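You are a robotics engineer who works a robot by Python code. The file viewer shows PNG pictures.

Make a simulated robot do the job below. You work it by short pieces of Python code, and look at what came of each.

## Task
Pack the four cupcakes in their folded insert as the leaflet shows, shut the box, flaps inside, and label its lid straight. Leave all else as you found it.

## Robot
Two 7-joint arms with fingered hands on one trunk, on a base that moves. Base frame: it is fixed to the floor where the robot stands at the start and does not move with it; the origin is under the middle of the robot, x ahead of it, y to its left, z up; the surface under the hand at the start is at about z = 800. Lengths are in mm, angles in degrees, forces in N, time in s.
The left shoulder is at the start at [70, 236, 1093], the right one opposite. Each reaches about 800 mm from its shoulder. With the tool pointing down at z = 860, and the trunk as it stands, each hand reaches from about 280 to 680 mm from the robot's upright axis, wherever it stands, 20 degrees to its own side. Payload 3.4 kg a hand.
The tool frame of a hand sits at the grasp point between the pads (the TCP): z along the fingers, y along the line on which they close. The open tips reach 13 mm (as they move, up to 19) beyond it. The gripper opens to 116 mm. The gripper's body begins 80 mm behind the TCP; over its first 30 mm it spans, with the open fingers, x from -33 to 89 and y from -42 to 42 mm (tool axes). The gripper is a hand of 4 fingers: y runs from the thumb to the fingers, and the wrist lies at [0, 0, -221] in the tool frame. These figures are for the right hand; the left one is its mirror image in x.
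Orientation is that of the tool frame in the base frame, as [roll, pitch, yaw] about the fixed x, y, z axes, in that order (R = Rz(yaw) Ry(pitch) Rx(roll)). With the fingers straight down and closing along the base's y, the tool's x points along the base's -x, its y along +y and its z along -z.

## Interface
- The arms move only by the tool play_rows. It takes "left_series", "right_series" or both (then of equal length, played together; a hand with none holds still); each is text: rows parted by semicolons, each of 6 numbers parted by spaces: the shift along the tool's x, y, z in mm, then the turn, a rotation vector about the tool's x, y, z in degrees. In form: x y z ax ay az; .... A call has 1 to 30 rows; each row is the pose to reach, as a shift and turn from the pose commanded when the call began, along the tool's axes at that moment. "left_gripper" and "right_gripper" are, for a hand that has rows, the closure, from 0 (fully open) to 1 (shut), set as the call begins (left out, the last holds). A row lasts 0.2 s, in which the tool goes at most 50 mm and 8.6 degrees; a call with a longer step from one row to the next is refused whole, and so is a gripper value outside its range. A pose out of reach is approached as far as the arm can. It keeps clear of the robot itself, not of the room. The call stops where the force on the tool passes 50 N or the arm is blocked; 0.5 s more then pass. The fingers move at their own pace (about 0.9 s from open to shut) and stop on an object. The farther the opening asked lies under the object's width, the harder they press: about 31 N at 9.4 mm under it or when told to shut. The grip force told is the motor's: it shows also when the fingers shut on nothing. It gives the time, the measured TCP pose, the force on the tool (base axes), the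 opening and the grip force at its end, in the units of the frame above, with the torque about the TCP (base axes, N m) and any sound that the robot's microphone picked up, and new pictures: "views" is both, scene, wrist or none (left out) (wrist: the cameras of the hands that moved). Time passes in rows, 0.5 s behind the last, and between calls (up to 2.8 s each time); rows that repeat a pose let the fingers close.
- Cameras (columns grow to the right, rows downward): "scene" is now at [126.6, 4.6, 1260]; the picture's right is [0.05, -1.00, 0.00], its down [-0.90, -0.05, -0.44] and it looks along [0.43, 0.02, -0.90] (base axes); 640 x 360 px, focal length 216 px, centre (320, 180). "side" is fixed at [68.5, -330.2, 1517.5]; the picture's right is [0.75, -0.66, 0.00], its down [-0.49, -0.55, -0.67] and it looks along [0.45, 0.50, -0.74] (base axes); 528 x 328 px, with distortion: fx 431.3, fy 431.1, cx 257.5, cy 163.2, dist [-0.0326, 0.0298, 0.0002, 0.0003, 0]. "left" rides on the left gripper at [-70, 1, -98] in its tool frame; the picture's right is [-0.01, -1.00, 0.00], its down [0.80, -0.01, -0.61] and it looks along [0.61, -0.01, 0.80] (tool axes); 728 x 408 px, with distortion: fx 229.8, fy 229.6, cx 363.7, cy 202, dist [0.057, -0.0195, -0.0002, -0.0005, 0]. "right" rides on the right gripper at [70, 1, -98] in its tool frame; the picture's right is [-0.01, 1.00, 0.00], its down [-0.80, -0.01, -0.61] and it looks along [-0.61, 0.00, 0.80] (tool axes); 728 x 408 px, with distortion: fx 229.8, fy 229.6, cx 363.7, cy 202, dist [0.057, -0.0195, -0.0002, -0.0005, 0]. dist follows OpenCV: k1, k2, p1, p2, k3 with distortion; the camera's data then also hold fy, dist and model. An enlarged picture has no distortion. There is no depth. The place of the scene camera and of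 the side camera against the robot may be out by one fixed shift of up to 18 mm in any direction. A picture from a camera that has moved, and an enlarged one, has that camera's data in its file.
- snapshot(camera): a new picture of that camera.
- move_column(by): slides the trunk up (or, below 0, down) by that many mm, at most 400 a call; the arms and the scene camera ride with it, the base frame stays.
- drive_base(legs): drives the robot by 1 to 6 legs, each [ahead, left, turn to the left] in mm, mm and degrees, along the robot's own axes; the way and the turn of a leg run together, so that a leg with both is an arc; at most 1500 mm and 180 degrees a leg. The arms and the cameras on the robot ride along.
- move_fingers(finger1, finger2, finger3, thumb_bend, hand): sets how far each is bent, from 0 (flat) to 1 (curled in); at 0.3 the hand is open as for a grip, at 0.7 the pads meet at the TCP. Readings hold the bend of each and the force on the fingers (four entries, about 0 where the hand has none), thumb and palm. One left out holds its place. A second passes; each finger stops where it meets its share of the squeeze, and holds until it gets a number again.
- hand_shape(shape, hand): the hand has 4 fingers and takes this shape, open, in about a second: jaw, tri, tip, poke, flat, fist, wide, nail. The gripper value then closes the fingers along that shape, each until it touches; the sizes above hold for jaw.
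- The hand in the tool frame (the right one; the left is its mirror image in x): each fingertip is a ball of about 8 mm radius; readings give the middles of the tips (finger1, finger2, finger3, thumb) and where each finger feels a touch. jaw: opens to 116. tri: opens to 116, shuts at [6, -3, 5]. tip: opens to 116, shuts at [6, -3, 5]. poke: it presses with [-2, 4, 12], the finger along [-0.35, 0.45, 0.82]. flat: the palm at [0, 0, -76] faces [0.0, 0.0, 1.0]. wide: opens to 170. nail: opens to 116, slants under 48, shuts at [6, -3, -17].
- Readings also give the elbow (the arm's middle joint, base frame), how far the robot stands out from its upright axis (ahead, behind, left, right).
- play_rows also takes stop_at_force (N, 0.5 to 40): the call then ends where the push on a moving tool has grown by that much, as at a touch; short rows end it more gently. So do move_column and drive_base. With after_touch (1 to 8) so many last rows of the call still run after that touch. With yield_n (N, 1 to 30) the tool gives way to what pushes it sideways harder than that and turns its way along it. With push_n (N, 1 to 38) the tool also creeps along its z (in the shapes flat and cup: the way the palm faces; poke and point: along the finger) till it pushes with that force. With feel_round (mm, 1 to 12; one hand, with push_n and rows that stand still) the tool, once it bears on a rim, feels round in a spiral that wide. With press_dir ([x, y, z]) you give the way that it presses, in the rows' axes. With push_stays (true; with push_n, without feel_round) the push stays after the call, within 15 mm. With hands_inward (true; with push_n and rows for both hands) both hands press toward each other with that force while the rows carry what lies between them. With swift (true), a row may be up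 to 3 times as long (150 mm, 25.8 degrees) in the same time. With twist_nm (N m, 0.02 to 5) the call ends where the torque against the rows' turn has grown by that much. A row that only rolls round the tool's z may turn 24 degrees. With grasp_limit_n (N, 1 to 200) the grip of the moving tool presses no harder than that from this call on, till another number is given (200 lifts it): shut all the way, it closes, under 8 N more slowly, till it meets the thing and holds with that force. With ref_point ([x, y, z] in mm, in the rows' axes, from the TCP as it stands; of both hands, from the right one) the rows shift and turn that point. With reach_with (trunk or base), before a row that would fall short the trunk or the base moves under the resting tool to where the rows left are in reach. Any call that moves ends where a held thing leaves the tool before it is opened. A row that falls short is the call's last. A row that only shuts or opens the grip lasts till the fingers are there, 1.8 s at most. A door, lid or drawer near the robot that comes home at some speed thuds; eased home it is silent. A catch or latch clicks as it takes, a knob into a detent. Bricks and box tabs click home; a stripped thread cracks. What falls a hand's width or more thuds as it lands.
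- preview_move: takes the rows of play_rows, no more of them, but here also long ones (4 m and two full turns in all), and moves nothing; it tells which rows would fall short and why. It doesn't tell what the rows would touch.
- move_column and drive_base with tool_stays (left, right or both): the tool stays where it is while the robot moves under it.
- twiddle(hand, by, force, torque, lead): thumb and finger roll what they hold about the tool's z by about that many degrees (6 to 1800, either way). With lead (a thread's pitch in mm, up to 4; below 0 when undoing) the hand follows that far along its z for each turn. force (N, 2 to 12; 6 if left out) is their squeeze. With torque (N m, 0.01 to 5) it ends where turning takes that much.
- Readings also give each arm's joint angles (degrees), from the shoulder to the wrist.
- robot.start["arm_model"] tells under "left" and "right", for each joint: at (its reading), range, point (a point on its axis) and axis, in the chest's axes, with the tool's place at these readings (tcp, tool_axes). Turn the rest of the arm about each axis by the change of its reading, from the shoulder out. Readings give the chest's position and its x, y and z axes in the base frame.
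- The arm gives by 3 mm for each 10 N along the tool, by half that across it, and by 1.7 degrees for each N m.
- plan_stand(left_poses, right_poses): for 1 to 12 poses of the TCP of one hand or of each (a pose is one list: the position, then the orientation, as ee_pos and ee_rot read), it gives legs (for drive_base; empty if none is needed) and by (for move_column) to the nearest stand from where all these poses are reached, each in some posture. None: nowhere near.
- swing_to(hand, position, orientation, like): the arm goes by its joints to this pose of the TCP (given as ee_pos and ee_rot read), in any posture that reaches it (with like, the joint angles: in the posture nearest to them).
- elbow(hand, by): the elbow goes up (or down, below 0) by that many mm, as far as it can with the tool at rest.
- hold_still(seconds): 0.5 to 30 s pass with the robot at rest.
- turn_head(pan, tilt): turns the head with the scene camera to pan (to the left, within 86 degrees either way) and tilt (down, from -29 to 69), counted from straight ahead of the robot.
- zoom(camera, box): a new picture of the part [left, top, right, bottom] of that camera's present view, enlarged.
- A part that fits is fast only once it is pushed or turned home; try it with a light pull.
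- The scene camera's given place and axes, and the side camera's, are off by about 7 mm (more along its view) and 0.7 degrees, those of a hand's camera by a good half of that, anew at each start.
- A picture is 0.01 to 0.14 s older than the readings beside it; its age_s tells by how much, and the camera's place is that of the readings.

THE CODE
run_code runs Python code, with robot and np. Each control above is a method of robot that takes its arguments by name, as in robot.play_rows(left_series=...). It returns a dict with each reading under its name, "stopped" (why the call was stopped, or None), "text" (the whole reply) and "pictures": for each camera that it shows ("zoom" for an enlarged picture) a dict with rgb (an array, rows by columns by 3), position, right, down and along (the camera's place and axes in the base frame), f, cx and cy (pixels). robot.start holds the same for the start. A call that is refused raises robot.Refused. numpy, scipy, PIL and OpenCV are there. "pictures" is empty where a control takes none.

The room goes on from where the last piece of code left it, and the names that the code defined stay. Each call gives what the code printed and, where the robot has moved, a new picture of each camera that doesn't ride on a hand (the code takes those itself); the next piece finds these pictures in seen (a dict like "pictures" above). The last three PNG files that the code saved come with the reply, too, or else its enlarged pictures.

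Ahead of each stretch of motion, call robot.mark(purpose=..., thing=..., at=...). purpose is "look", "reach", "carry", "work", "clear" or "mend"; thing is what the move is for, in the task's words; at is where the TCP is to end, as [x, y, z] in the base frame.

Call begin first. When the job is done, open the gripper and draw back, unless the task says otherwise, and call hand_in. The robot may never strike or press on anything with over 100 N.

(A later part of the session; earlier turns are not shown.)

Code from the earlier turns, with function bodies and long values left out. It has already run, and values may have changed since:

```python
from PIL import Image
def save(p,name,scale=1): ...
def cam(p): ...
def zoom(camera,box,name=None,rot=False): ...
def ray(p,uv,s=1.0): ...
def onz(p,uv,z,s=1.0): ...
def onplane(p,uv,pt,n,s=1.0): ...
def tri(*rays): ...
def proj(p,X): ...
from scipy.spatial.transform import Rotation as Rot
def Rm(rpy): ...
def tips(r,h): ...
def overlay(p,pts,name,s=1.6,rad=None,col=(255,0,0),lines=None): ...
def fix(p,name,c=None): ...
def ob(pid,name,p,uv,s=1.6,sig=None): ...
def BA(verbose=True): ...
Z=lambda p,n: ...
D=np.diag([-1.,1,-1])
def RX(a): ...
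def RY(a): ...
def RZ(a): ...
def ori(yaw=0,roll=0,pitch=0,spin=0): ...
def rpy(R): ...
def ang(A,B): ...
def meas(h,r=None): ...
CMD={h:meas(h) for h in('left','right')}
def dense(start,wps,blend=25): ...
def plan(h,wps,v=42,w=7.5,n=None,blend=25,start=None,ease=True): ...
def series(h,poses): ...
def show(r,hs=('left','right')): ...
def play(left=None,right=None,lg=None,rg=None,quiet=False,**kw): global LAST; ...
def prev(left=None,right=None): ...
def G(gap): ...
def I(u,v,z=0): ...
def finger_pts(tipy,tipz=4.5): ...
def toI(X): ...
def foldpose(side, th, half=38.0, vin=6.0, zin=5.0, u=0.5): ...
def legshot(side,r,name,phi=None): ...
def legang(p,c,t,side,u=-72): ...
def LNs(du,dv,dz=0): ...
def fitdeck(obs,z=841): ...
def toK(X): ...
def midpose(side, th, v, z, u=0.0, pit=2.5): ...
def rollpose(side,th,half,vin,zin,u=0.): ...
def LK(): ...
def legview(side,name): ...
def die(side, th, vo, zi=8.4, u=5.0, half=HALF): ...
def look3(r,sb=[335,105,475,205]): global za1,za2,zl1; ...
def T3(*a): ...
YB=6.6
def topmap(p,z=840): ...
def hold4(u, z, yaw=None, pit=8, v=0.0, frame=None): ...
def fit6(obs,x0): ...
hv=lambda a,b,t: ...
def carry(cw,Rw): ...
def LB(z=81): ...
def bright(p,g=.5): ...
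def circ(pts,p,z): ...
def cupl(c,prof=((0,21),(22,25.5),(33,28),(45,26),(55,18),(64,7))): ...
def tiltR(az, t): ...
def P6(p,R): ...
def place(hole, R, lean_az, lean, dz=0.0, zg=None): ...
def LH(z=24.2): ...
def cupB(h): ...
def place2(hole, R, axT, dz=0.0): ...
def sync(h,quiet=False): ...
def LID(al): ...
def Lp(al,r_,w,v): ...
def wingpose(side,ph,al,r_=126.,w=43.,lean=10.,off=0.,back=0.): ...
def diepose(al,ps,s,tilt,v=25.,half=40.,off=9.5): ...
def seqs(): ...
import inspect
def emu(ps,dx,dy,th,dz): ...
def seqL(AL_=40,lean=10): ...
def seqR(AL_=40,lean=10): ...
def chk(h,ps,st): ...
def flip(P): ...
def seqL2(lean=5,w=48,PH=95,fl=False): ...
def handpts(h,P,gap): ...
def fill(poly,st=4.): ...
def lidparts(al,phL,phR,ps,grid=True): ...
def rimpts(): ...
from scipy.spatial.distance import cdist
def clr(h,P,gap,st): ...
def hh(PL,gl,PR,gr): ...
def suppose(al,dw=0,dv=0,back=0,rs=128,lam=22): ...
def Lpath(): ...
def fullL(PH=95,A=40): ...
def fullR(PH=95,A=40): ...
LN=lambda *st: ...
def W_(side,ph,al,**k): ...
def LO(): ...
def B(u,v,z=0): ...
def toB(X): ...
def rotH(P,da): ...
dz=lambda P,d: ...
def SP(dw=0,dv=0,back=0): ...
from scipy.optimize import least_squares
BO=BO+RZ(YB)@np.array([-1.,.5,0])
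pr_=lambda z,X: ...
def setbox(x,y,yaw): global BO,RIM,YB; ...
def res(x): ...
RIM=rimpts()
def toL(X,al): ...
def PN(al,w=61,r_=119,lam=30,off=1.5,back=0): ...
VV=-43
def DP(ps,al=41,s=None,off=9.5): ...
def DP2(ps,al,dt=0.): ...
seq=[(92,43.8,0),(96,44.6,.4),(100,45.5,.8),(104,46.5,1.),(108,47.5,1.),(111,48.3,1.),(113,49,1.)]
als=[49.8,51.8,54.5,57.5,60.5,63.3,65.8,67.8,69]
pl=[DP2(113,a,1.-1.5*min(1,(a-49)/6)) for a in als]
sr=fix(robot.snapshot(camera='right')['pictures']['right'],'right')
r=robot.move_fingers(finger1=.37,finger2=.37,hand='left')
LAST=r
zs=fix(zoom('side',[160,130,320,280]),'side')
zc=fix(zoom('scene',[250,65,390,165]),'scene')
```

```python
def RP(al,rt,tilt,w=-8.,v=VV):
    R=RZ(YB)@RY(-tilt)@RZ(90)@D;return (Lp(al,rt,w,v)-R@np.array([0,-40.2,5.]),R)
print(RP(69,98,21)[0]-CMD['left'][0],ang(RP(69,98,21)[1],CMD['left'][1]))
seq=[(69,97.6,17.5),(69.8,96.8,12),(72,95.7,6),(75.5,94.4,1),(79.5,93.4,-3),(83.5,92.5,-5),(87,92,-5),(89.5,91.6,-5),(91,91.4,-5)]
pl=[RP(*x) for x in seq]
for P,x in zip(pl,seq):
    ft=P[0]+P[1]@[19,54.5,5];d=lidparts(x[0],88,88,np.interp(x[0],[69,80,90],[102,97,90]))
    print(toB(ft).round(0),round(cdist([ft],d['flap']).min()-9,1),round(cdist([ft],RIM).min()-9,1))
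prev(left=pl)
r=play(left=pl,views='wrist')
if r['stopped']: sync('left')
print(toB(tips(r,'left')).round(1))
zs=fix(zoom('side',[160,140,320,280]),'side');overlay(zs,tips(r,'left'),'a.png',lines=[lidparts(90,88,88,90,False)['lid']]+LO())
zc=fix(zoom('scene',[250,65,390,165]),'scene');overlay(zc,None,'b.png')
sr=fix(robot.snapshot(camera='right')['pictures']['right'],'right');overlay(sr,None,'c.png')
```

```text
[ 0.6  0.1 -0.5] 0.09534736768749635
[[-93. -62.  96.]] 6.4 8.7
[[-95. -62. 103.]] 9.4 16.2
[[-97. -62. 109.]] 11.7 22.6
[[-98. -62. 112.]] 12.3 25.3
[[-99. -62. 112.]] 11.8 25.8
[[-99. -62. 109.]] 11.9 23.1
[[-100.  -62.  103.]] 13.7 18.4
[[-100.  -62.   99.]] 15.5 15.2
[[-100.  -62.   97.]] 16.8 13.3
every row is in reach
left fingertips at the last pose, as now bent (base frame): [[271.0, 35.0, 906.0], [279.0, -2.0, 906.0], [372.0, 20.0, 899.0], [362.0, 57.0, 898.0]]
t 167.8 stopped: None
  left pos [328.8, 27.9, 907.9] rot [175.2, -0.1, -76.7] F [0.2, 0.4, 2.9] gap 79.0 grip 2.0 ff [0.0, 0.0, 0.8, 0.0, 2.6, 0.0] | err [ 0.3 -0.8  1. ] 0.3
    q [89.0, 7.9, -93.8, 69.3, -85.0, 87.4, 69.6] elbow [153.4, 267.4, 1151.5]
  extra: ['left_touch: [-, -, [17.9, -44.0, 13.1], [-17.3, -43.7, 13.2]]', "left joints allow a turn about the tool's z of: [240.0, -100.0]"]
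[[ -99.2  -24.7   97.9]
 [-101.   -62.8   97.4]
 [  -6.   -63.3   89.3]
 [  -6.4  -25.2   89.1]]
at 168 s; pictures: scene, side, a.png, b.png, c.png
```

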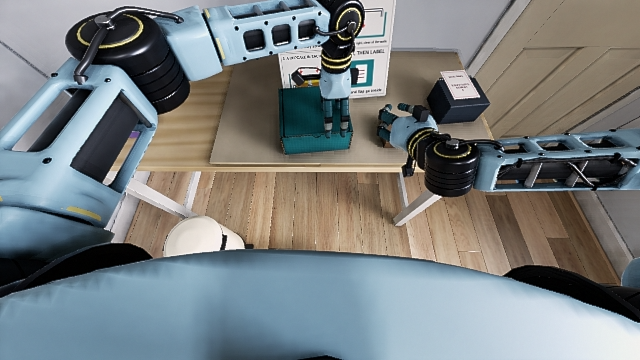

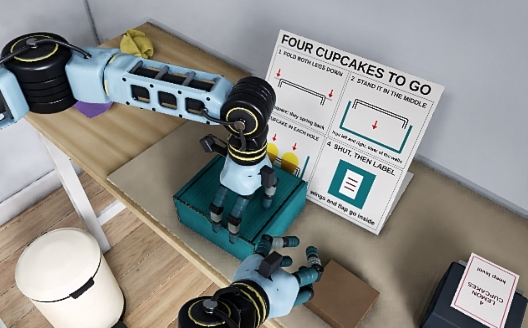

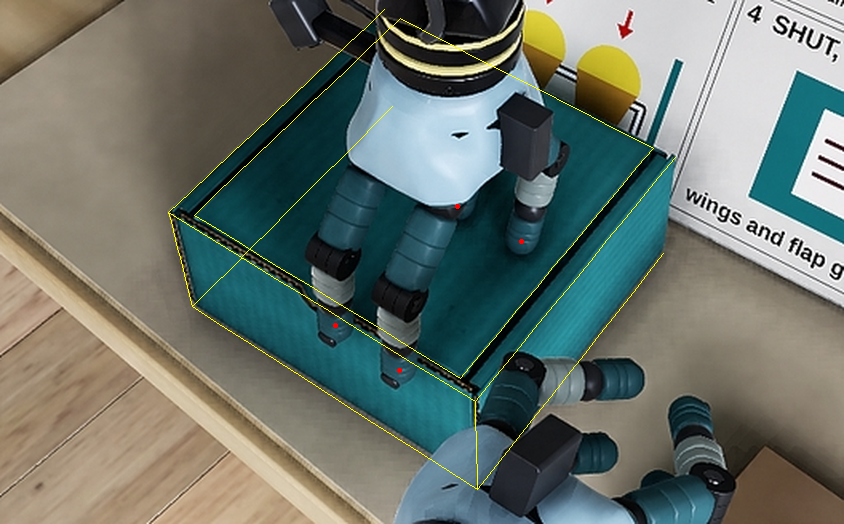

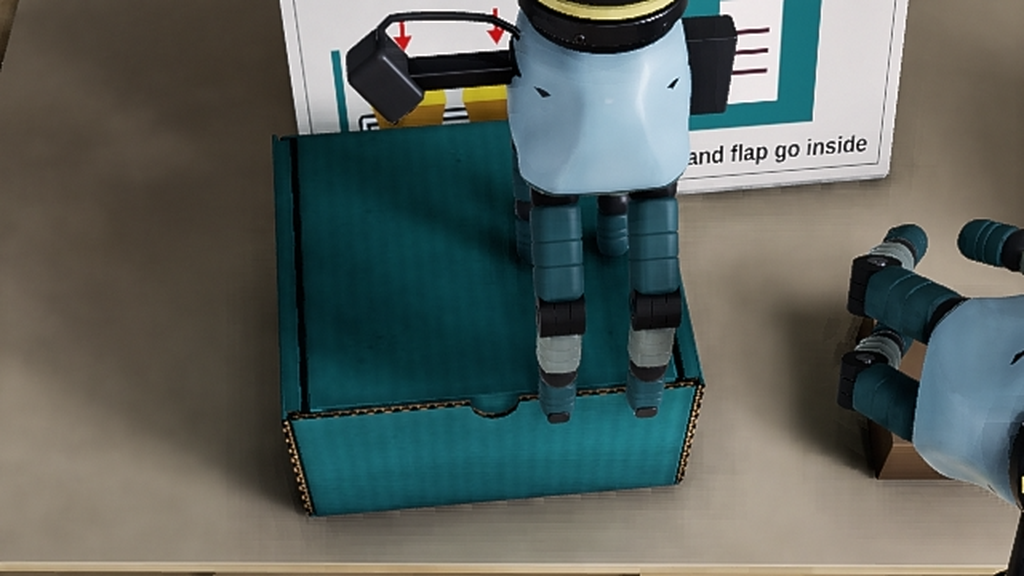

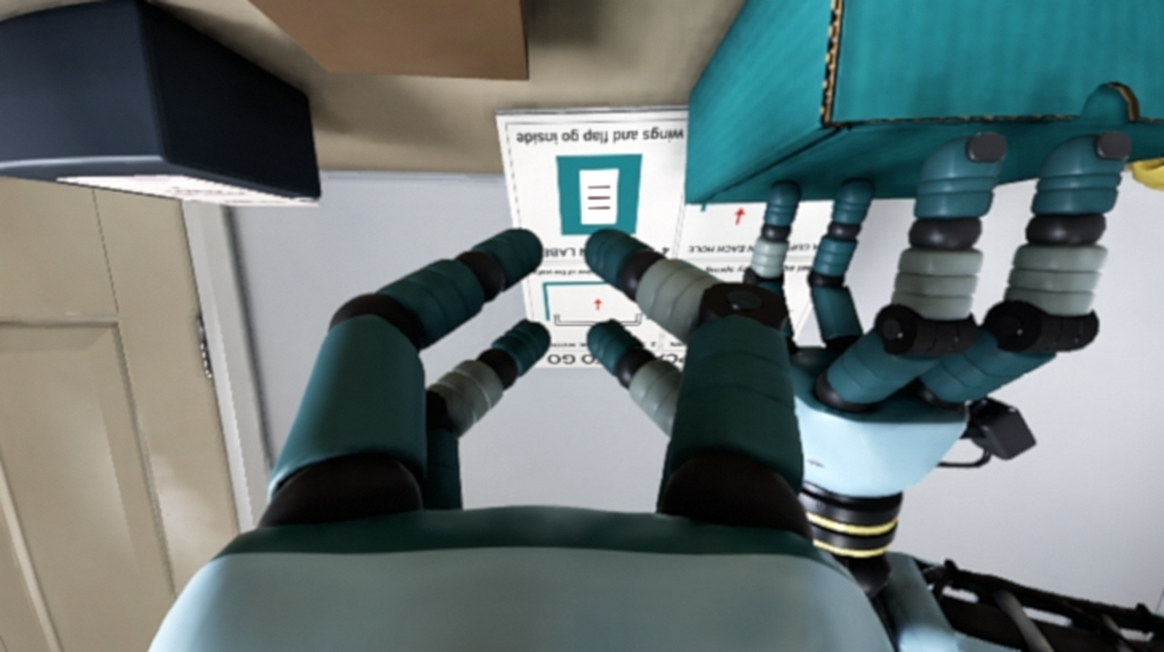

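```python
za=fix(zoom('side',[428,228,528,328]),'side');overlay(za,None,'a.png')
zb=fix(zoom('scene',[410,60,520,130]),'scene');overlay(zb,None,'b.png')
zr=fix(zoom('right',[0,0,240,160]),'right');Image.fromarray(zr['rgb']).rotate(180).resize((int(zr['rgb'].shape[1]*1.6),int(zr['rgb'].shape[0]*1.6)),Image.LANCZOS).save('c.png')
```

```text
at 168 s; pictures: a.png, b.png, c.png
```

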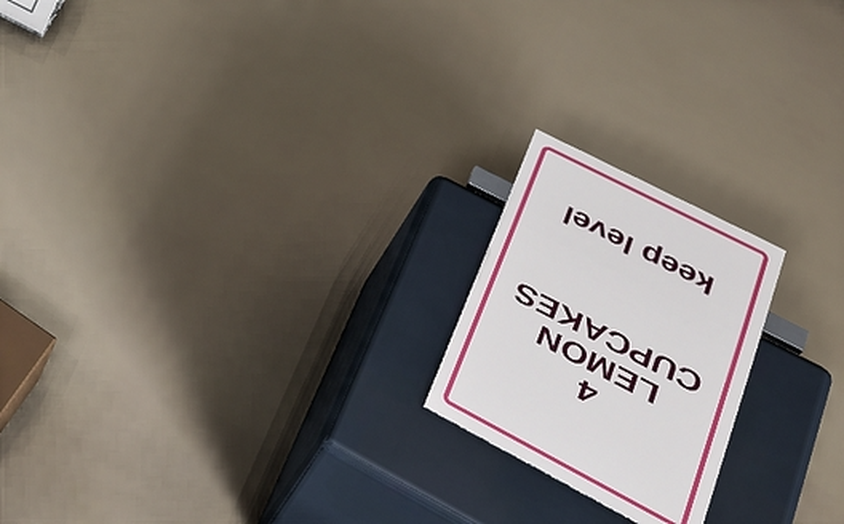

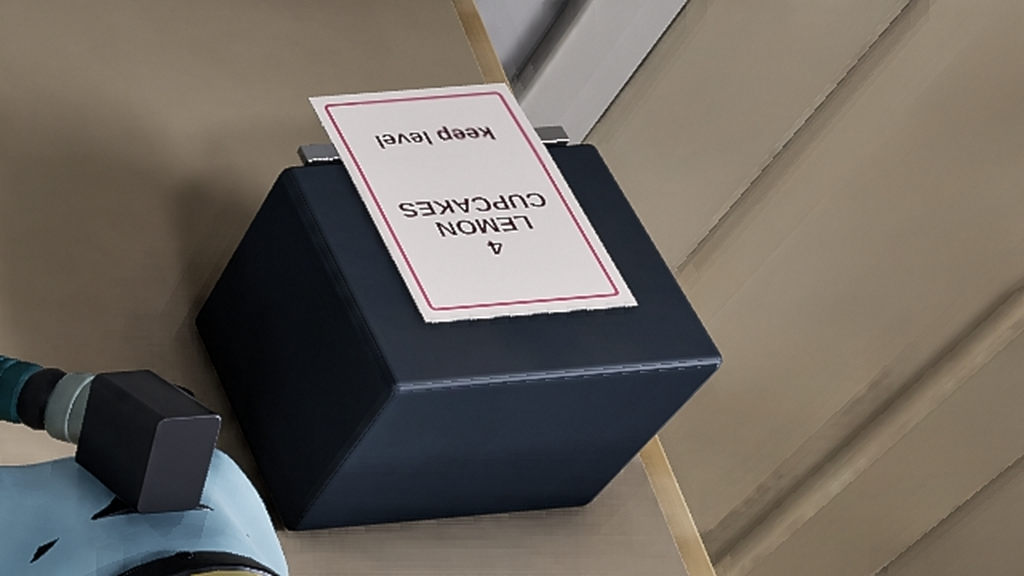

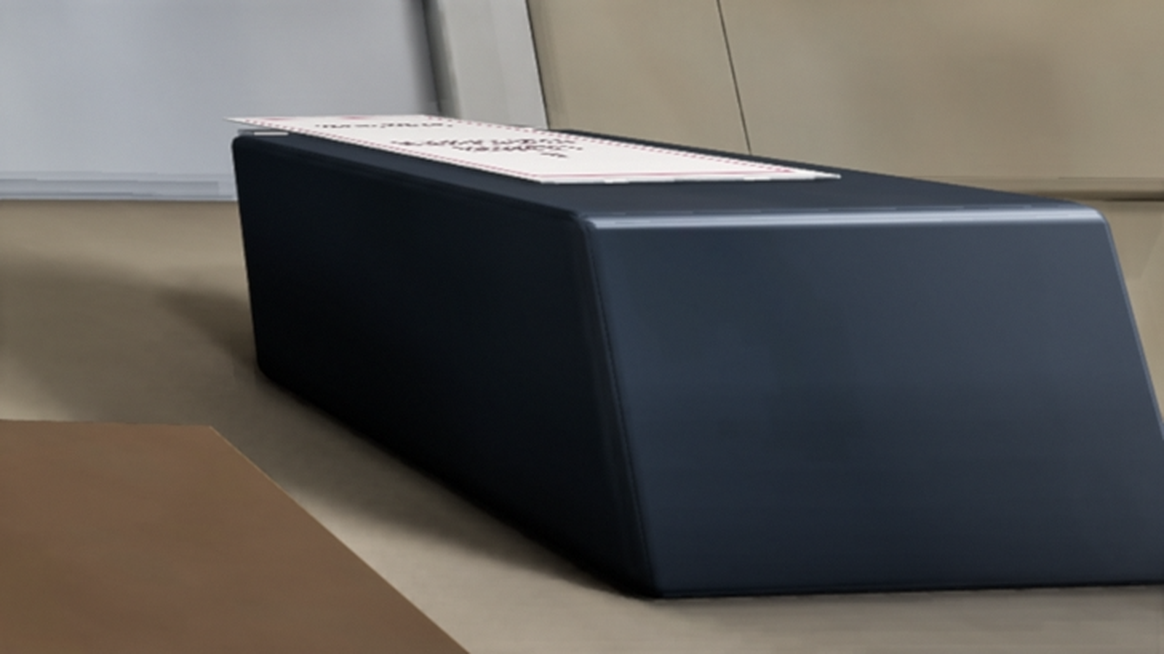

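```python
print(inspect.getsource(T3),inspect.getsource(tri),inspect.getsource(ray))
H_,W_r=zr['rgb'].shape[:2];rot=lambda uv:(int(W_r*1.6)-1-uv[0],int(H_*1.6)-1-uv[1])
F={'FL':((za,(536,129)),(zb,(309,97)),(zr,rot((224,119)))),'FR':((za,(785,252)),(zb,(504,84)),(zr,rot((443,115)))),'NL':((za,(424,406)),(zb,(426,322)),(zr,rot((539,182)))),'NR':((zb,(637,305)),(zr,rot((840,176)))),
'barL':((za,(474,166)),(zb,(299,147)),(zr,rot((238,131)))),'barR':((za,(810,329)),(zb,(564,127))),'topFL':((za,(434,177)),(zb,(286,168)),(zr,rot((232,139)))),'topFR':((za,(831,371)),(zb,(595,145))),'topNL':((za,(327,441)),(zb,(395,385)),(zr,rot((586,215)))),'topNR':((zb,(720,358)),(zr,rot((1103,206)))),'botFL':((zb,(196,321)),(zr,rot((258,368)))),'botNL':((zb,(290,530)),(zr,rot((655,598))))}
PT={}
for k,v in F.items():
    PT[k]=T3(*v);print(k,PT[k])
```

```text
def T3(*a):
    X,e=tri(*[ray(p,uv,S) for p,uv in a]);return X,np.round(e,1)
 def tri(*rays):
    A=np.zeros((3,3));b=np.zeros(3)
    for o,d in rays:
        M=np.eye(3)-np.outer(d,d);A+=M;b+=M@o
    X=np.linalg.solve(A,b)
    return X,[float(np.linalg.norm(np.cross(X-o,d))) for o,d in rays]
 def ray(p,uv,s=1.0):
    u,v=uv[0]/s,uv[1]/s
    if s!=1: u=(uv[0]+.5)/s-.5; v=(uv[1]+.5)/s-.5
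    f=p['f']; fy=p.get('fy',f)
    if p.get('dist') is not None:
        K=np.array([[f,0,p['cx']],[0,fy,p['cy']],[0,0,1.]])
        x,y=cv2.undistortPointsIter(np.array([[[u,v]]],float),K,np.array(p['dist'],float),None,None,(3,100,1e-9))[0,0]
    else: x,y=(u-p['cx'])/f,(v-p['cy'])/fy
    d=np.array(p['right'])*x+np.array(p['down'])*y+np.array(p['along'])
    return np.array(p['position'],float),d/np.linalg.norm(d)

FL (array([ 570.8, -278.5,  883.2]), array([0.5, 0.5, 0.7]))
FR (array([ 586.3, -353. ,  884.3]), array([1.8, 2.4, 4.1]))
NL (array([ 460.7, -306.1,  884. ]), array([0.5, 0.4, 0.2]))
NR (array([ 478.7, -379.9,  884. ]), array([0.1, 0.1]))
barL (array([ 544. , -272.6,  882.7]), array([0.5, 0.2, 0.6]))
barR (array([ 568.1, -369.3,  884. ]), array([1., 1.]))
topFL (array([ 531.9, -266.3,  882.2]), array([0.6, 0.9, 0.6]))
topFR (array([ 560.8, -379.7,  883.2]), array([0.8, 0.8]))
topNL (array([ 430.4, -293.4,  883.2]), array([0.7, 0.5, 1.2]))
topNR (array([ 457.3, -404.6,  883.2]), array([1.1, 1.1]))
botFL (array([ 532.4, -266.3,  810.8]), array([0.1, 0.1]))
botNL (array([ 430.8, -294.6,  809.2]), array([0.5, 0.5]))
at 168 s; pictures: none, as the robot has not moved
```

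```python
YL=14.2;LO_=np.array([579.,-315.5,884.2])
def DL(a,b,z=0): return LO_+RZ(YL)@np.array([a,b,z])
def sidepose(pt,d,tau,up,pair):
    # hand points along azimuth d, tilted down by tau; up=+1: fingers (tool y) on top; pair: tool x of the pinching pair
    z=np.array([np.cos(np.radians(d))*np.cos(np.radians(tau)),np.sin(np.radians(d))*np.cos(np.radians(tau)),-np.sin(np.radians(tau))])
    y=np.array([0,0,1.])-z*z[2];y*=up/np.linalg.norm(y);R=np.stack([np.cross(y,z),y,z],1)
    return (pt-R@np.array([pair,0,5.]),R)
def pickB2(up,dl=10,tau=12):
    d=YL-90+dl;P=sidepose(DL(-11,25),d,tau,up,0);s=-np.sign(np.dot(P[1][:,0],RZ(YL)[:,0]));return sidepose(DL(-11,25),d,tau,up,19*s),s
def placeB2(up,s,dl=10,tau=30): return sidepose(B(-42.5,-25,83+32),YB+90+dl,tau,up,19*s)
def pickB1(up,dl=10,tau=12):
    d=YL+90+dl;P=sidepose(DL(-11,-25),d,tau,up,0);s=-np.sign(np.dot(P[1][:,0],RZ(YL)[:,0]));return sidepose(DL(-11,-25),d,tau,up,19*s),s
p,R=CMD['right'];print(R.round(2))
up_=lambda P,z:(P[0]+np.array([0,0,z]),P[1])
def pathB2(up):
    P,s=pickB2(up);mid=sidepose(np.array([480.,-200,980]),15,35,up,0)
    return [mid,up_(P,60),P,up_(P,60),mid,up_(placeB2(up,s),40),placeB2(up,s)]
for st in[(0,0,0,70),(50,0,0,70),(50,50,-15,70),(50,0,-20,70),(100,0,-10,70),(50,0,-20,200),(80,60,-25,150)]:
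    # st: absolute stand (x,y,heading,trunk); express relative to the present one
    x0,y0,h0=LAST['robot x, y, heading'];th=st[2]-h0
    off=np.array([st[0],st[1],0])-RZ(th)@np.array([x0,y0,0])
    e=(off[0],off[1],th,st[3]-70)
    print(st,[chk('right',pathB2(u),e) for u in(1,-1)])
```

```text
[[-0.5 -0.2  0.9]
 [-0.1  1.   0.2]
 [-0.9 -0.  -0.5]]
(0, 0, 0, 70) ['1, 5, 6 joint 4 48.0/63.0', '1, 5, 6, 7 joint 4 48.0/67.0']
(50, 0, 0, 70) ['1, 2, 5, 6, 7 joint 4 75.0/81.0', '1, 2, 5, 6, 7 joint 4 75.0/88.0']
(50, 50, -15, 70) ['2, 3, 4, 5 the arm would meet the other arm 22.0/13.0', '2, 3, 4, 5, 6, 7 the arm would meet the other arm 18.0/11.0']
(50, 0, -20, 70) ['2, 3, 4, 5 the arm would meet the other arm 18.0/11.0', '2, 3, 4 the arm would meet the other arm 16.0/10.0']
(100, 0, -10, 70) ['1, 2, 3, 4, 5, 6, 7 joint 4 72.0/77.0', '1, 2, 3, 4, 5, 6, 7 joint 4 73.0/94.0']
(50, 0, -20, 200) ['2, 3, 4, 5, 6 the arm would meet the other arm 30.0/21.0', '2, 3, 4, 5 the arm would meet the other arm 34.0/23.0']
(80, 60, -25, 150) ['2, 3, 4, 5 the arm would meet the other arm 30.0/20.0', '2, 3, 4, 5 the arm would meet the other arm 28.0/19.0']
at 168 s; pictures: scene, side
```

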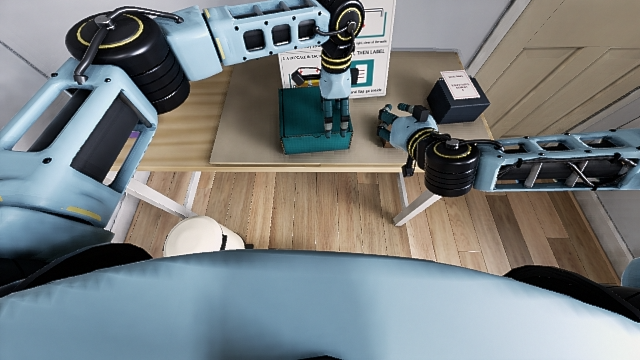

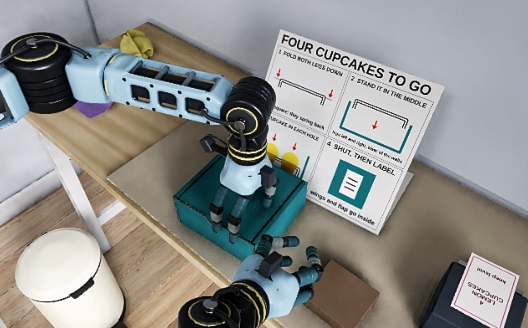

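```python
AM=robot.start['arm_model']
def fk(h,q,full=False):
    m=AM[h];R=np.eye(3);t=np.zeros(3);pts=[]
    for a,p,ax,qi in zip(m['at'],m['point'],m['axis'],q):
        ax=np.array(ax)/np.linalg.norm(ax);Q=Rot.from_rotvec(ax*np.radians(qi-a)).as_matrix();p=np.array(p)
        pts.append(R@p+t);t=R@(p-Q@p)+t;R=R@Q
    TA=np.array(m['tool_axes']).T
    return (R@np.array(m['tcp'])+t,R@TA,pts) if full else (R@np.array(m['tcp'])+t,R@TA)
def chestT(r=None): r=r or LAST;return np.array(r['chest position']),np.array(r['chest axes']).T
c,Cq=chestT()
for h in('left','right'):
    p,R=fk(h,LAST[h+'_joint angles']);print(c+Cq@p-meas(h)[0],ang(Cq@R,meas(h)[1]))
rng=np.random.default_rng(0)
def ik(h,P,st,q0=None,tries=10):
    c=np.array([st[0]+2.5,st[1],1089.8+st[3]]);Cq=RZ(st[2]);p=Cq.T@(P[0]-c);R=Cq.T@P[1]
    lo,hi=np.array(AM[h]['range']).T;mid=(lo+hi)/2;best=None
    def f(q):
        a,b=fk(h,q);marg=np.maximum(0,np.abs(q-mid)-((hi-lo)/2-25))
        return np.concatenate([a-p,Rot.from_matrix(b.T@R).as_rotvec(degrees=True)*3,.02*marg])
    for i in range(tries):
        x0=np.clip(np.array(q0 if q0 is not None else LAST[h+'_joint angles'])+(rng.normal(0,45,7) if i else 0),lo+1,hi-1)
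        s=least_squares(f,x0,bounds=(lo,hi),max_nfev=60)
        if best is None or s.cost<best.cost-1e-3: best=s
    e=np.linalg.norm(best.fun[:6]);el=c+Cq@fk(h,best.x,True)[2][3]
    return round(e,1),best.x.round(0),el.round(0),round(float(np.min(np.minimum(best.x-lo,hi-best.x))),0)
for st in[(0,0,0,70),(50,0,0,70),(50,50,-15,70),(50,0,-20,200)]:
  for up in(1,-1):
    P,s=pickB2(up);print(st,up,'pick',ik('right',P,st,tries=6),'\n     place',ik('right',placeB2(up,s),st,tries=4))
```

```text
[-1.3 -0.4  1. ] 0.11633535506242382
[-2.3 -1.  -0. ] 0.10603743804452062
(0, 0, 0, 70) 1 pick (np.float64(0.0), array([  32.,    7.,  -40.,   72.,  -54., -101.,   89.]), array([ 233., -250.,  939.]), 14.0) 
     place (np.float64(0.0), array([  84.,   45., -107.,  116.,  139.,  -39.,  -78.]), array([ 280., -411., 1131.]), 25.0)
(0, 0, 0, 70) -1 pick (np.float64(0.0), array([  32.,    7.,  -41.,   72.,  -53., -102.,  -91.]), array([ 235., -252.,  941.]), 13.0) 
     place (np.float64(0.0), array([  93.,   43., -116.,  116.,  -30.,   35.,  -87.]), array([ 289., -403., 1159.]), 28.0)
(50, 0, 0, 70) 1 pick (np.float64(0.0), array([ 16.,  -0., -27.,  86., -72., -96.,  80.]), array([ 219., -223.,  904.]), 19.0) 
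     place (np.float64(0.0), array([  90.,   47., -115.,  127.,  138.,  -29.,  -77.]), array([ 326., -418., 1148.]), 17.0)
(50, 0, 0, 70) -1 pick (np.float64(0.0), array([ 21.,   8., -37.,  86., 119., 103.,  84.]), array([ 238., -256.,  912.]), 12.0) 
     place (np.float64(0.0), array([  97.,   44., -122.,  127.,  -32.,   26.,  -85.]), array([ 333., -410., 1170.]), 17.0)
(50, 50, -15, 70) 1 pick (np.float64(0.0), array([ 30.,  -1., -43.,  71., -59., -93.,  86.]), array([ 212., -211.,  934.]), 22.0) 
     place (np.float64(0.0), array([  83.,   37., -106.,  115.,  139.,  -46.,  -82.]), array([ 243., -395., 1124.]), 25.0)
(50, 50, -15, 70) -1 pick (np.float64(0.0), array([ 36.,   4., -54.,  72., -48., -99., -90.]), array([ 226., -238.,  948.]), 16.0) 
     place (np.float64(0.0), array([  94.,   34., -117.,  116.,  -28.,   41.,  -92.]), array([ 255., -386., 1163.]), 28.0)
(50, 0, -20, 200) 1 pick (np.float64(13.2), array([ 46., -23., -88.,  14., 160.,  82., -57.]), array([ 243., -179., 1123.]), 0.0) 
     place (np.float64(0.0), array([  68.,   15., -112.,   91.,  139.,  -42.,  -96.]), array([ 251., -374., 1180.]), 25.0)
(50, 0, -20, 200) -1 pick (np.float64(13.1), array([ 46., -23., -88.,  14., 160.,  82., 123.]), array([ 243., -179., 1123.]), 0.0) 
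     place (np.float64(0.0), array([  76.,   12., -121.,   91.,  -26.,   38., -106.]), array([ 269., -364., 1209.]), 26.0)
at 168 s; pictures: none, as the robot has not moved
```

```python
sc=fix(seen['scene'],'scene');print('legs',onz(sc,(397,222),0,1),onz(sc,(192,216),0,1),'bin',onz(sc,(193,238),300,1))
def family(h,P,st,q0):
    c=np.array([st[0]+2.5,st[1],1089.8+st[3]]);Cq=RZ(st[2]);p=Cq.T@(P[0]-c);R=Cq.T@P[1];lo,hi=np.array(AM[h]['range']).T;out=[]
    for zs_ in(np.arange(950,1200,25),np.arange(925,820,-25)):
        q=np.array(q0,float)
        for ze in zs_:
            def f(q):
                a,b,pts=fk(h,q,True);return np.concatenate([a-p,Rot.from_matrix(b.T@R).as_rotvec(degrees=True)*3,[.3*(c[2]+pts[3][2]-ze)]])
            s=least_squares(f,np.clip(q,lo+.1,hi-.1),bounds=(lo,hi),max_nfev=40);q=s.x
            if np.abs(s.fun).max()<1: out.append((ze,int(np.min(np.minimum(q-lo,hi-q))),int(q[5]),(c+Cq@fk(h,q,True)[2][3]).round(0)[:2].tolist()))
            else: break
    return sorted(out)
for st in[(0,0,0,70),(0,40,-10,70),(40,60,-10,70),(40,100,-15,70),(0,0,0,130),(60,80,-10,130)]:
    for tau in(12,20):
        P,s=pickB2(1,dl=10,tau=tau);print(st,tau,family('right',P,st,[32,7,-40,72,-54,-101,89]))
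```

```text
legs [ 352.3 -426.6    0. ] [214.6 862.5   0. ] bin [ 52.9 624.4 300. ]
(0, 0, 0, 70) 12 [(np.int64(925), 18, -90, [208.0, -204.0]), (np.int64(950), 9, -105, [245.0, -266.0]), (np.int64(975), 4, -110, [266.0, -288.0]), (np.int64(1000), 1, -113, [284.0, -299.0]), (np.int64(1025), 0, -114, [300.0, -304.0]), (np.int64(1050), 0, -114, [313.0, -303.0]), (np.int64(1075), 2, -112, [324.0, -297.0]), (np.int64(1100), 4, -110, [334.0, -285.0]), (np.int64(1125), 9, -105, [341.0, -267.0]), (np.int64(1150), 3, -99, [344.0, -240.0])]
(0, 0, 0, 70) 20 [(np.int64(925), 14, -89, [206.0, -190.0]), (np.int64(950), 9, -105, [244.0, -269.0]), (np.int64(975), 4, -110, [265.0, -294.0]), (np.int64(1000), 2, -112, [281.0, -309.0]), (np.int64(1025), 1, -113, [296.0, -316.0]), (np.int64(1050), 1, -113, [308.0, -318.0]), (np.int64(1075), 3, -111, [319.0, -316.0]), (np.int64(1100), 6, -108, [328.0, -308.0]), (np.int64(1125), 9, -105, [336.0, -296.0]), (np.int64(1150), 14, -100, [341.0, -278.0]), (np.int64(1175), 3, -93, [344.0, -251.0])]
(0, 40, -10, 70) 12 [(np.int64(950), 17, -88, [204.0, -193.0]), (np.int64(975), 16, -98, [228.0, -236.0]), (np.int64(1000), 12, -102, [245.0, -254.0]), (np.int64(1025), 10, -104, [260.0, -262.0]), (np.int64(1050), 10, -104, [273.0, -263.0]), (np.int64(1075), 11, -103, [284.0, -258.0]), (np.int64(1100), 14, -100, [293.0, -245.0]), (np.int64(1125), 8, -95, [299.0, -224.0])]
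(0, 40, -10, 70) 20 [(np.int64(950), 16, -88, [204.0, -192.0]), (np.int64(975), 16, -98, [227.0, -242.0]), (np.int64(1000), 12, -102, [243.0, -263.0]), (np.int64(1025), 11, -103, [257.0, -275.0]), (np.int64(1050), 11, -103, [268.0, -279.0]), (np.int64(1075), 12, -102, [279.0, -277.0]), (np.int64(1100), 15, -99, [288.0, -271.0]), (np.int64(1125), 19, -95, [295.0, -257.0]), (np.int64(1150), 9, -90, [300.0, -236.0])]
(40, 60, -10, 70) 12 [(np.int64(925), 23, -91, [209.0, -205.0]), (np.int64(950), 13, -101, [233.0, -249.0]), (np.int64(975), 8, -106, [252.0, -271.0]), (np.int64(1000), 5, -109, [268.0, -283.0]), (np.int64(1025), 4, -110, [283.0, -289.0]), (np.int64(1050), 4, -110, [297.0, -289.0]), (np.int64(1075), 5, -109, [309.0, -284.0]), (np.int64(1100), 7, -107, [320.0, -274.0]), (np.int64(1125), 10, -104, [330.0, -258.0]), (np.int64(1150), 5, -98, [338.0, -233.0])]
(40, 60, -10, 70) 20 [(np.int64(925), 22, -92, [209.0, -199.0]), (np.int64(950), 13, -101, [232.0, -251.0]), (np.int64(975), 8, -106, [249.0, -276.0]), (np.int64(1000), 6, -108, [264.0, -291.0]), (np.int64(1025), 5, -109, [278.0, -299.0]), (np.int64(1050), 5, -109, [290.0, -302.0]), (np.int64(1075), 7, -107, [302.0, -301.0]), (np.int64(1100), 9, -105, [312.0, -295.0]), (np.int64(1125), 12, -102, [321.0, -284.0]), (np.int64(1150), 16, -98, [329.0, -268.0]), (np.int64(1175), 5, -92, [336.0, -243.0])]
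(40, 100, -15, 70) 12 [(np.int64(925), 15, -77, [188.0, -135.0]), (np.int64(950), 21, -93, [212.0, -210.0]), (np.int64(975), 16, -98, [228.0, -236.0]), (np.int64(1000), 13, -101, [243.0, -251.0]), (np.int64(1025), 11, -103, [257.0, -259.0]), (np.int64(1050), 11, -103, [270.0, -261.0]), (np.int64(1075), 11, -103, [283.0, -257.0]), (np.int64(1100), 13, -101, [294.0, -247.0]), (np.int64(1125), 15, -97, [305.0, -231.0]), (np.int64(1150), 3, -92, [314.0, -205.0])]
(40, 100, -15, 70) 20 [(np.int64(925), 13, -78, [191.0, -129.0]), (np.int64(950), 21, -93, [212.0, -210.0]), (np.int64(975), 16, -98, [226.0, -240.0]), (np.int64(1000), 13, -101, [240.0, -258.0]), (np.int64(1025), 12, -102, [252.0, -268.0]), (np.int64(1050), 12, -102, [264.0, -273.0]), (np.int64(1075), 13, -101, [275.0, -273.0]), (np.int64(1100), 15, -99, [285.0, -268.0]), (np.int64(1125), 18, -96, [295.0, -257.0]), (np.int64(1150), 14, -92, [304.0, -240.0]), (np.int64(1175), 3, -85, [312.0, -214.0])]
(0, 0, 0, 130) 12 []
(0, 0, 0, 130) 20 []
(60, 80, -10, 130) 12 []
(60, 80, -10, 130) 20 []
at 168 s; pictures: none, as the robot has not moved
```

```python
p,R=CMD['left'];goal=(np.array([118.,232,1015]),ori(117))
robot.mark(purpose='clear',thing='lid of the box',at=list(map(float,goal[0])))
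pl=plan('left',[(p+[0,0,45],R,25),goal],v=45);prev(left=pl)
r=play(left=pl[:3])
r=play(left=pl[3:],lg=G(60))
if r['stopped']: sync('left')
zs=fix(zoom('side',[160,140,320,280]),'side');overlay(zs,None,'a.png')
zc=fix(zoom('scene',[260,75,380,160]),'scene');overlay(zc,None,'b.png')
zr=fix(zoom('right',[410,0,728,180]),'right');Image.fromarray(zr['rgb']).rotate(180).resize((int(zr['rgb'].shape[1]*1.6),int(zr['rgb'].shape[0]*1.6)),Image.LANCZOS).save('c.png')
```

```text
every row is in reach
left fingertips at the last pose, as now bent (base frame): [[61.0, 225.0, 1010.0], [77.0, 190.0, 1010.0], [162.0, 233.0, 1010.0], [144.0, 267.0, 1010.0]]
t 168.6 stopped: stopped in row 3 (left hand): the held thing left the tool; the commanded pose is now the measured one
  left pos [329.3, 29.3, 917.9] rot [174.9, 0.1, -76.7] F [0.3, 0.9, -0.2] gap 80.1 grip 0.0 ff [0.0, 0.0, 0.1, 0.0, 0.1, 0.0] | err [0. 0. 0.] 0.0
    q [89.9, 8.0, -93.1, 69.5, -84.4, 88.7, 69.9] elbow [154.7, 274.1, 1155.0]
  extra: ["left joints allow a turn about the tool's z of: [240.0, -100.0]", 'stopped in row 3 (left hand): the held thing left the tool; the commanded pose is now the measured one']
Traceback (most recent call last):
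  File "code119", line 5, in <module>
    r=play(left=pl[3:],lg=G(60))
  File "code11", line 76, in play
    r=robot.play_rows(**a,**kw); LAST=r
Refused: row 1 steps farther than a row can; nothing moved
at 169 s; pictures: scene, side
```

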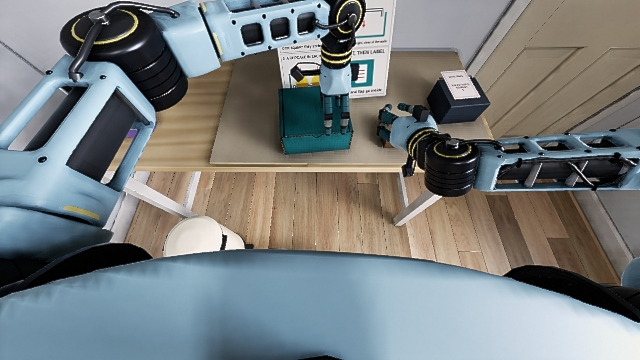

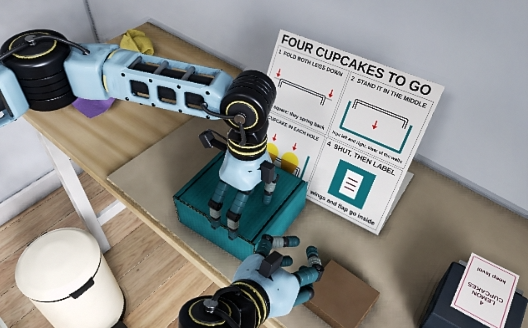

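```python
sync('left');p,R=CMD['left']
pl=plan('left',[(p+[0,0,38],R,25),goal],v=45)
r=play(left=pl,lg=G(60))
if r['stopped']: sync('left')
zs=fix(zoom('side',[160,140,320,280]),'side');overlay(zs,None,'a.png')
zc=fix(zoom('scene',[260,75,380,160]),'scene');overlay(zc,None,'b.png')
zr=fix(zoom('right',[410,0,728,180]),'right');Image.fromarray(zr['rgb']).rotate(180).resize((int(zr['rgb'].shape[1]*1.6),int(zr['rgb'].shape[0]*1.6)),Image.LANCZOS).save('c.png')
```

```text
sync left cmd-old [-0.1 -0.5  0.4] 0.44 meas-cmd [ 0.1  0.5 -0.4] 0.44
t 171.1 stopped: None
  left pos [118.0, 232.9, 1017.4] rot [179.8, -0.1, -63.3] F [-0.8, 0.0, -0.2] gap 60.2 grip 0.0 ff [0.1, 0.0, 0.0, 0.0, 0.0, 0.0] | err [0.  0.9 2.4] 0.4
    q [101.0, 71.1, -81.9, 141.1, -73.2, 98.5, 93.5] elbow [-28.8, 499.0, 1186.0]
  extra: ["left joints allow a turn about the tool's z of: [260.0, -80.0]"]
at 171 s; pictures: scene, side, a.png, b.png, c.png
```

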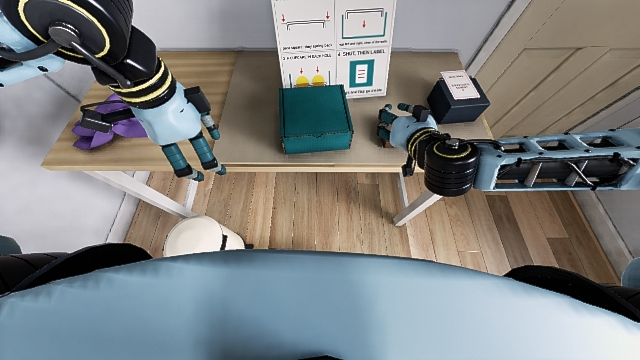

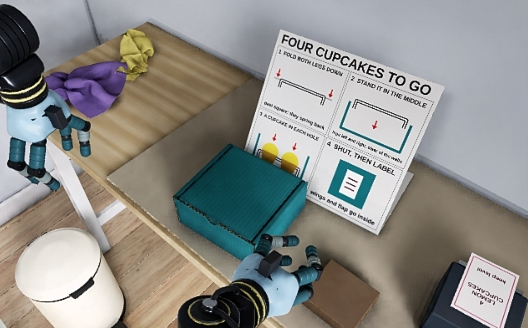

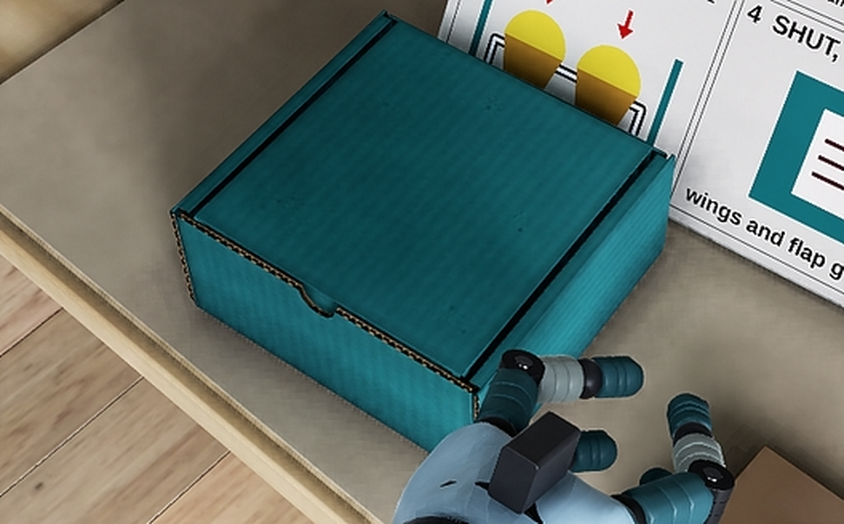

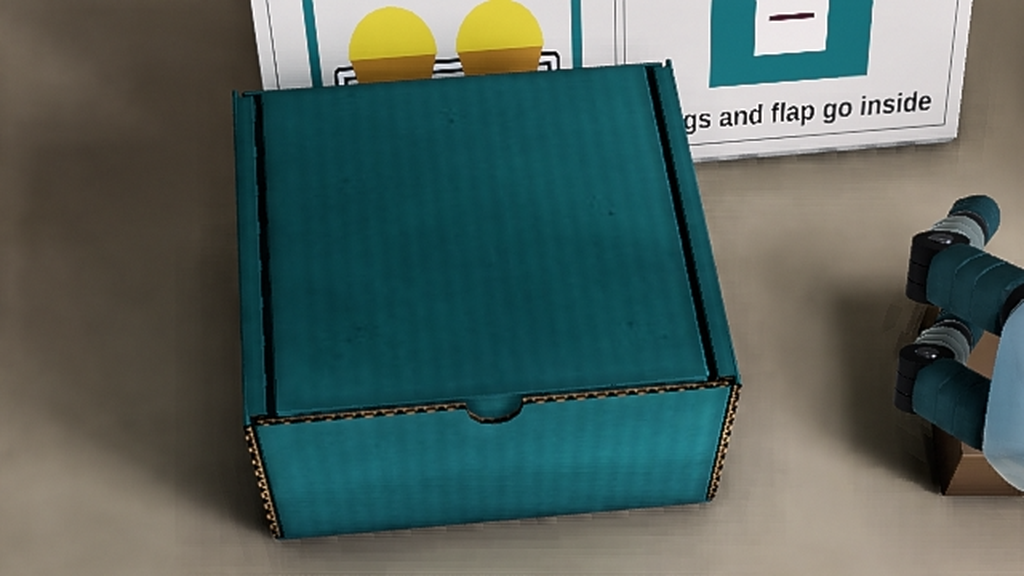

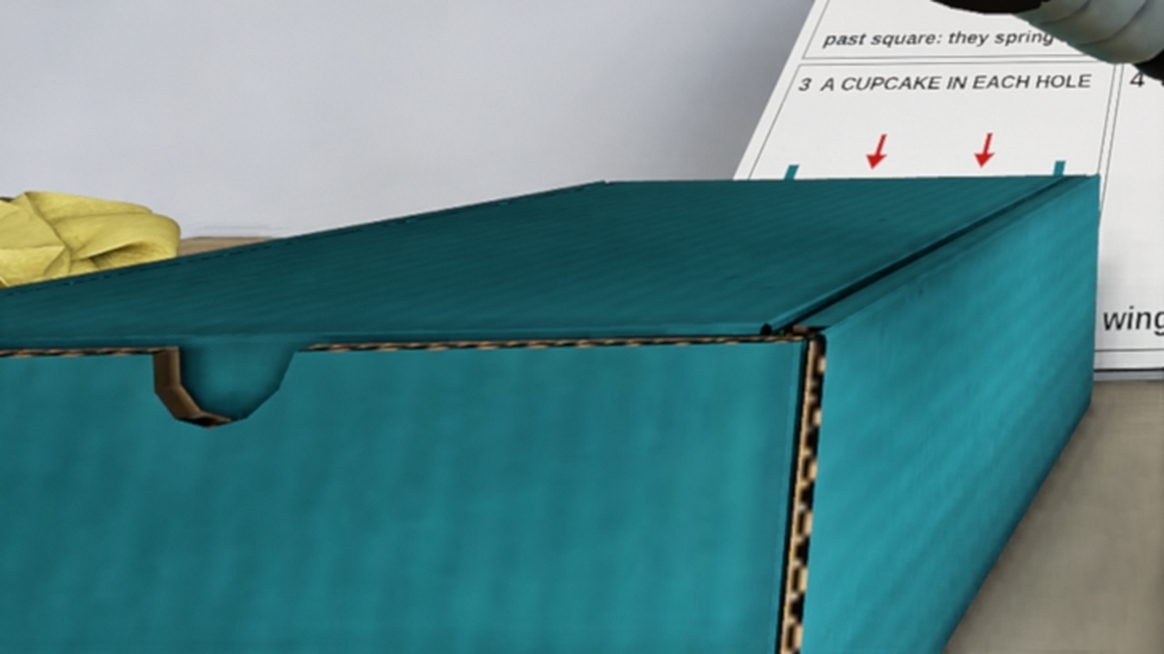

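```python
Q={'FL':((zs,(170,212)),(zc,(246,422))),'RL':((zs,(386,11)),(zc,(233,92))),'RR':((zs,(675,157)),(zc,(669,61))),'FR':((zs,(478,392)),(zc,(742,380))),
'lFL':((zs,(197,218)),(zc,(276,415))),'lRL':((zs,(399,21)),(zc,(263,94))),'lRR':((zs,(651,150)),(zc,(644,66))),'lFR':((zs,(461,378)),(zc,(708,380)))}
for k,v in Q.items(): X,e=T3(*v);print(k,toB(X).round(1),e,[toB(onz(z,uv,892,1.6))[0,:2].round(1) for z,uv in v])
robot.mark(purpose='reach',thing='label',at=list(map(float,pickB2(1)[0][0])))
r=robot.drive_base(legs=[[176,59,-15.5]]);LAST=r;print(r['stopped'],r['robot x, y, heading'],r['chest position'])
show(r,['left','right'])
for h in('left','right'): CMD[h]=meas(h);sync(h)
```

```text
FL [[-87.4  91.   84.8]] [0.3 0.3] [array([-86.3,  92.7]), array([-85. ,  91.5])]
RL [[88.8 93.7 79.3]] [0.4 0.4] [array([86.3, 91.6]), array([86.1, 93.5])]
RR [[ 89.1 -92.6  79.8]] [0.1 0.1] [array([ 87.2, -93.5]), array([ 86.7, -92. ])]
FR [[-85.  -93.9  85.3]] [1. 1.] [array([-82.4, -92.1]), array([-83.6, -95. ])]
lFL [[-80.3  80.8  79. ]] [0.3 0.3] [array([-81.4,  79.1]), array([-82.9,  80.4])]
lRL [[84.4 81.1 81.6]] [0.1 0.1] [array([84.2, 80.9]), array([83.7, 80.9])]
lRR [[ 84.4 -81.   82. ]] [0.2 0.2] [array([ 84.2, -81.1]), array([ 84.8, -81. ])]
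lFR [[-81.7 -82.   82.2]] [0.7 0.7] [array([-80.8, -81.5]), array([-82.4, -82.2])]
None [13.5, 43.7, -10.2] [17.4, 47.3, 1157.3]
t 173.5 stopped: None
  left pos [354.4, 200.0, 1017.0] rot [179.8, 0.0, -78.5] F [0.2, -0.6, -0.4] gap 60.2 grip 0.2 ff [0.0, 0.0, 0.0, 0.0, 0.1, 0.1] | err [236.4 -32.    2. ] 15.5
    q [101.1, 71.0, -81.9, 141.0, -73.1, 98.7, 93.5] elbow [283.9, 491.9, 1183.3]
  right pos [450.5, -186.4, 948.6] rot [179.3, 61.9, 177.8] F [0.3, 0.5, -0.8] gap 13.1 grip 0.1 ff [0.0, 0.1, 0.0, 0.0, 0.1, 0.0] | err [138.4 -73.4  -0.2] 15.0
    q [98.3, 60.1, -124.7, 143.5, 3.2, -69.7, 12.2] elbow [157.0, -447.5, 1160.4]
sync left cmd-old [-0.9 -1.4 -0.8] 0.16 meas-cmd [0.9 1.4 0.8] 0.16
sync right cmd-old [1.8 1.2 0.2] 0.13 meas-cmd [-1.8 -1.2 -0.2] 0.13
at 173 s; pictures: scene, side
```

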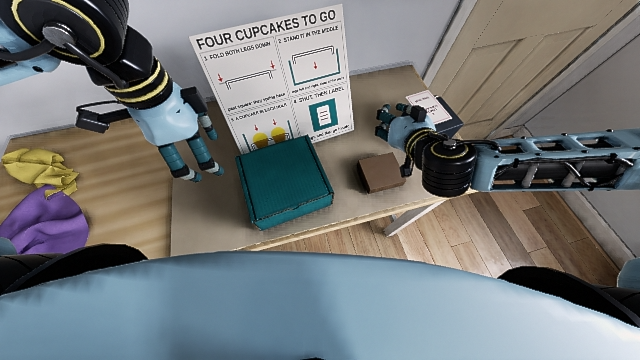

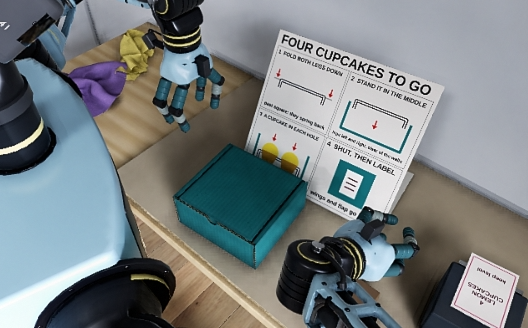

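```python
def boxd(X,c,yaw,half,z0,z1):
    q=(X[:,:2]-c[:2])@RZ(yaw)[:2,:2];d=np.c_[np.abs(q)-half,np.abs(X[:,2]-(z0+z1)/2)-(z1-z0)/2]
    return np.linalg.norm(np.maximum(d,0),axis=1)+np.minimum(d.max(1),0)
LF0=np.array([526,-130,810.]);LFv=RZ(13.3)@[0,1,0];LFu=RZ(13.3)@[np.sin(np.radians(28)),0,np.cos(np.radians(28))];LFn=np.cross(LFv,LFu)
def leafd(X):
    q=X-LF0;a,b,n=q@LFv,q@LFu,q@LFn
    return np.sqrt(np.maximum(0,np.maximum(-a,a-330))**2+np.maximum(0,np.maximum(-b,b-302))**2+n**2)
def envd(X,r_):
    d={'leaf':leafd(X),'table':X[:,2]-810,'box':boxd(X,BO,YB,np.array([88,94]),810,893),'block':boxd(X,np.array([370,-170]),5,np.array([50,53]),810,840),
       'disp':boxd(X,DL(-86,0),YL,np.array([52.5,58]),810,883.5),'bar':boxd(X,DL(-28,0),YL,np.array([4.3,50]),878,883.5)}
    return {k:int(round((v-r_).min())) for k,v in d.items()}
def env(h,P,gap):
    X,r_=handpts(h,P,gap);X=np.vstack([X,P[0]+P[1]@[0,0,-221]]);r_=np.append(r_,68);return envd(X,r_)
DLT,TAU=10,15
def PK(b=25,z=0.,a=-11.,tau=TAU):
    return sidepose(DL(a-(b-25)*np.tan(np.radians(DLT)),b,z),YL-90+DLT,tau,1,-19)
print(pickB2(1)[1])
pre=PK(60,2);mid=(np.array([520.,-205,935]),(Rot.from_matrix(CMD['right'][1])*Rot.from_rotvec(.55*(Rot.from_matrix(CMD['right'][1].T@pre[1]).as_rotvec()))).as_matrix())
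pr=plan('right',[(*mid,40),(*PK(80,6),10),pre],v=35,w=7.5)
for P in pr: print(P[0].round(0),env('right',P,26),hh(CMD['left'],60,P,26))
print(env('right',PK(40),26),env('right',PK(),26),env('right',PK(),1))
prev(right=pr+[PK()])
```

```text
-1.0
[ 455. -186.  948.] {'leaf': 119, 'table': 104, 'box': 130, 'block': 74, 'disp': 80, 'bar': 110} 298.1
[ 461. -188.  947.] {'leaf': 113, 'table': 97, 'box': 122, 'block': 67, 'disp': 77, 'bar': 105} 292.4
[ 468. -190.  945.] {'leaf': 105, 'table': 88, 'box': 113, 'block': 58, 'disp': 74, 'bar': 99} 283.7
[ 476. -192.  944.] {'leaf': 98, 'table': 81, 'box': 104, 'block': 51, 'disp': 71, 'bar': 93} 274.3
[ 483. -194.  942.] {'leaf': 91, 'table': 75, 'box': 87, 'block': 45, 'disp': 70, 'bar': 88} 264.3
[ 490. -196.  941.] {'leaf': 85, 'table': 71, 'box': 71, 'block': 41, 'disp': 69, 'bar': 82} 254.0
[ 498. -199.  940.] {'leaf': 80, 'table': 68, 'box': 55, 'block': 38, 'disp': 67, 'bar': 77} 242.4
[ 505. -201.  938.] {'leaf': 77, 'table': 66, 'box': 42, 'block': 36, 'disp': 64, 'bar': 73} 230.6
[ 512. -203.  936.] {'leaf': 74, 'table': 66, 'box': 32, 'block': 40, 'disp': 60, 'bar': 68} 219.6
[ 519. -206.  933.] {'leaf': 71, 'table': 66, 'box': 23, 'block': 51, 'disp': 54, 'bar': 62} 210.2
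[ 524. -208.  929.] {'leaf': 62, 'table': 64, 'box': 14, 'block': 58, 'disp': 47, 'bar': 55} 203.0
[ 529. -212.  924.] {'leaf': 48, 'table': 58, 'box': 7, 'block': 57, 'disp': 40, 'bar': 48} 198.1
[ 534. -215.  918.] {'leaf': 34, 'table': 52, 'box': 2, 'block': 56, 'disp': 34, 'bar': 41} 195.7
[ 538. -219.  912.] {'leaf': 20, 'table': 47, 'box': -2, 'block': 57, 'disp': 28, 'bar': 36} 195.5
[ 543. -222.  906.] {'leaf': 7, 'table': 43, 'box': -3, 'block': 59, 'disp': 24, 'bar': 32} 192.4
[ 547. -225.  901.] {'leaf': -4, 'table': 39, 'box': -2, 'block': 63, 'disp': 22, 'bar': 30} 191.5
[ 552. -229.  895.] {'leaf': -12, 'table': 36, 'box': 1, 'block': 70, 'disp': 22, 'bar': 28} 193.2
[ 559. -240.  890.] {'leaf': -12, 'table': 33, 'box': 8, 'block': 70, 'disp': 14, 'bar': 20} 205.6
[ 563. -249.  887.] {'leaf': -8, 'table': 31, 'box': 14, 'block': 66, 'disp': 9, 'bar': 12} 216.0
{'leaf': -5, 'table': 29, 'box': 30, 'block': 62, 'disp': 8, 'bar': 9} {'leaf': 1, 'table': 29, 'box': 43, 'block': 62, 'disp': 7, 'bar': 10} {'leaf': 1, 'table': 36, 'box': 43, 'block': 62, 'disp': 7, 'bar': 4}
every row is in reach
right fingertips at the last pose, as now bent (base frame): [[598.0, -281.0, 898.0], [563.0, -297.0, 899.0], [560.0, -291.0, 870.0], [595.0, -275.0, 870.0]]
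at 173 s; pictures: scene, side
```

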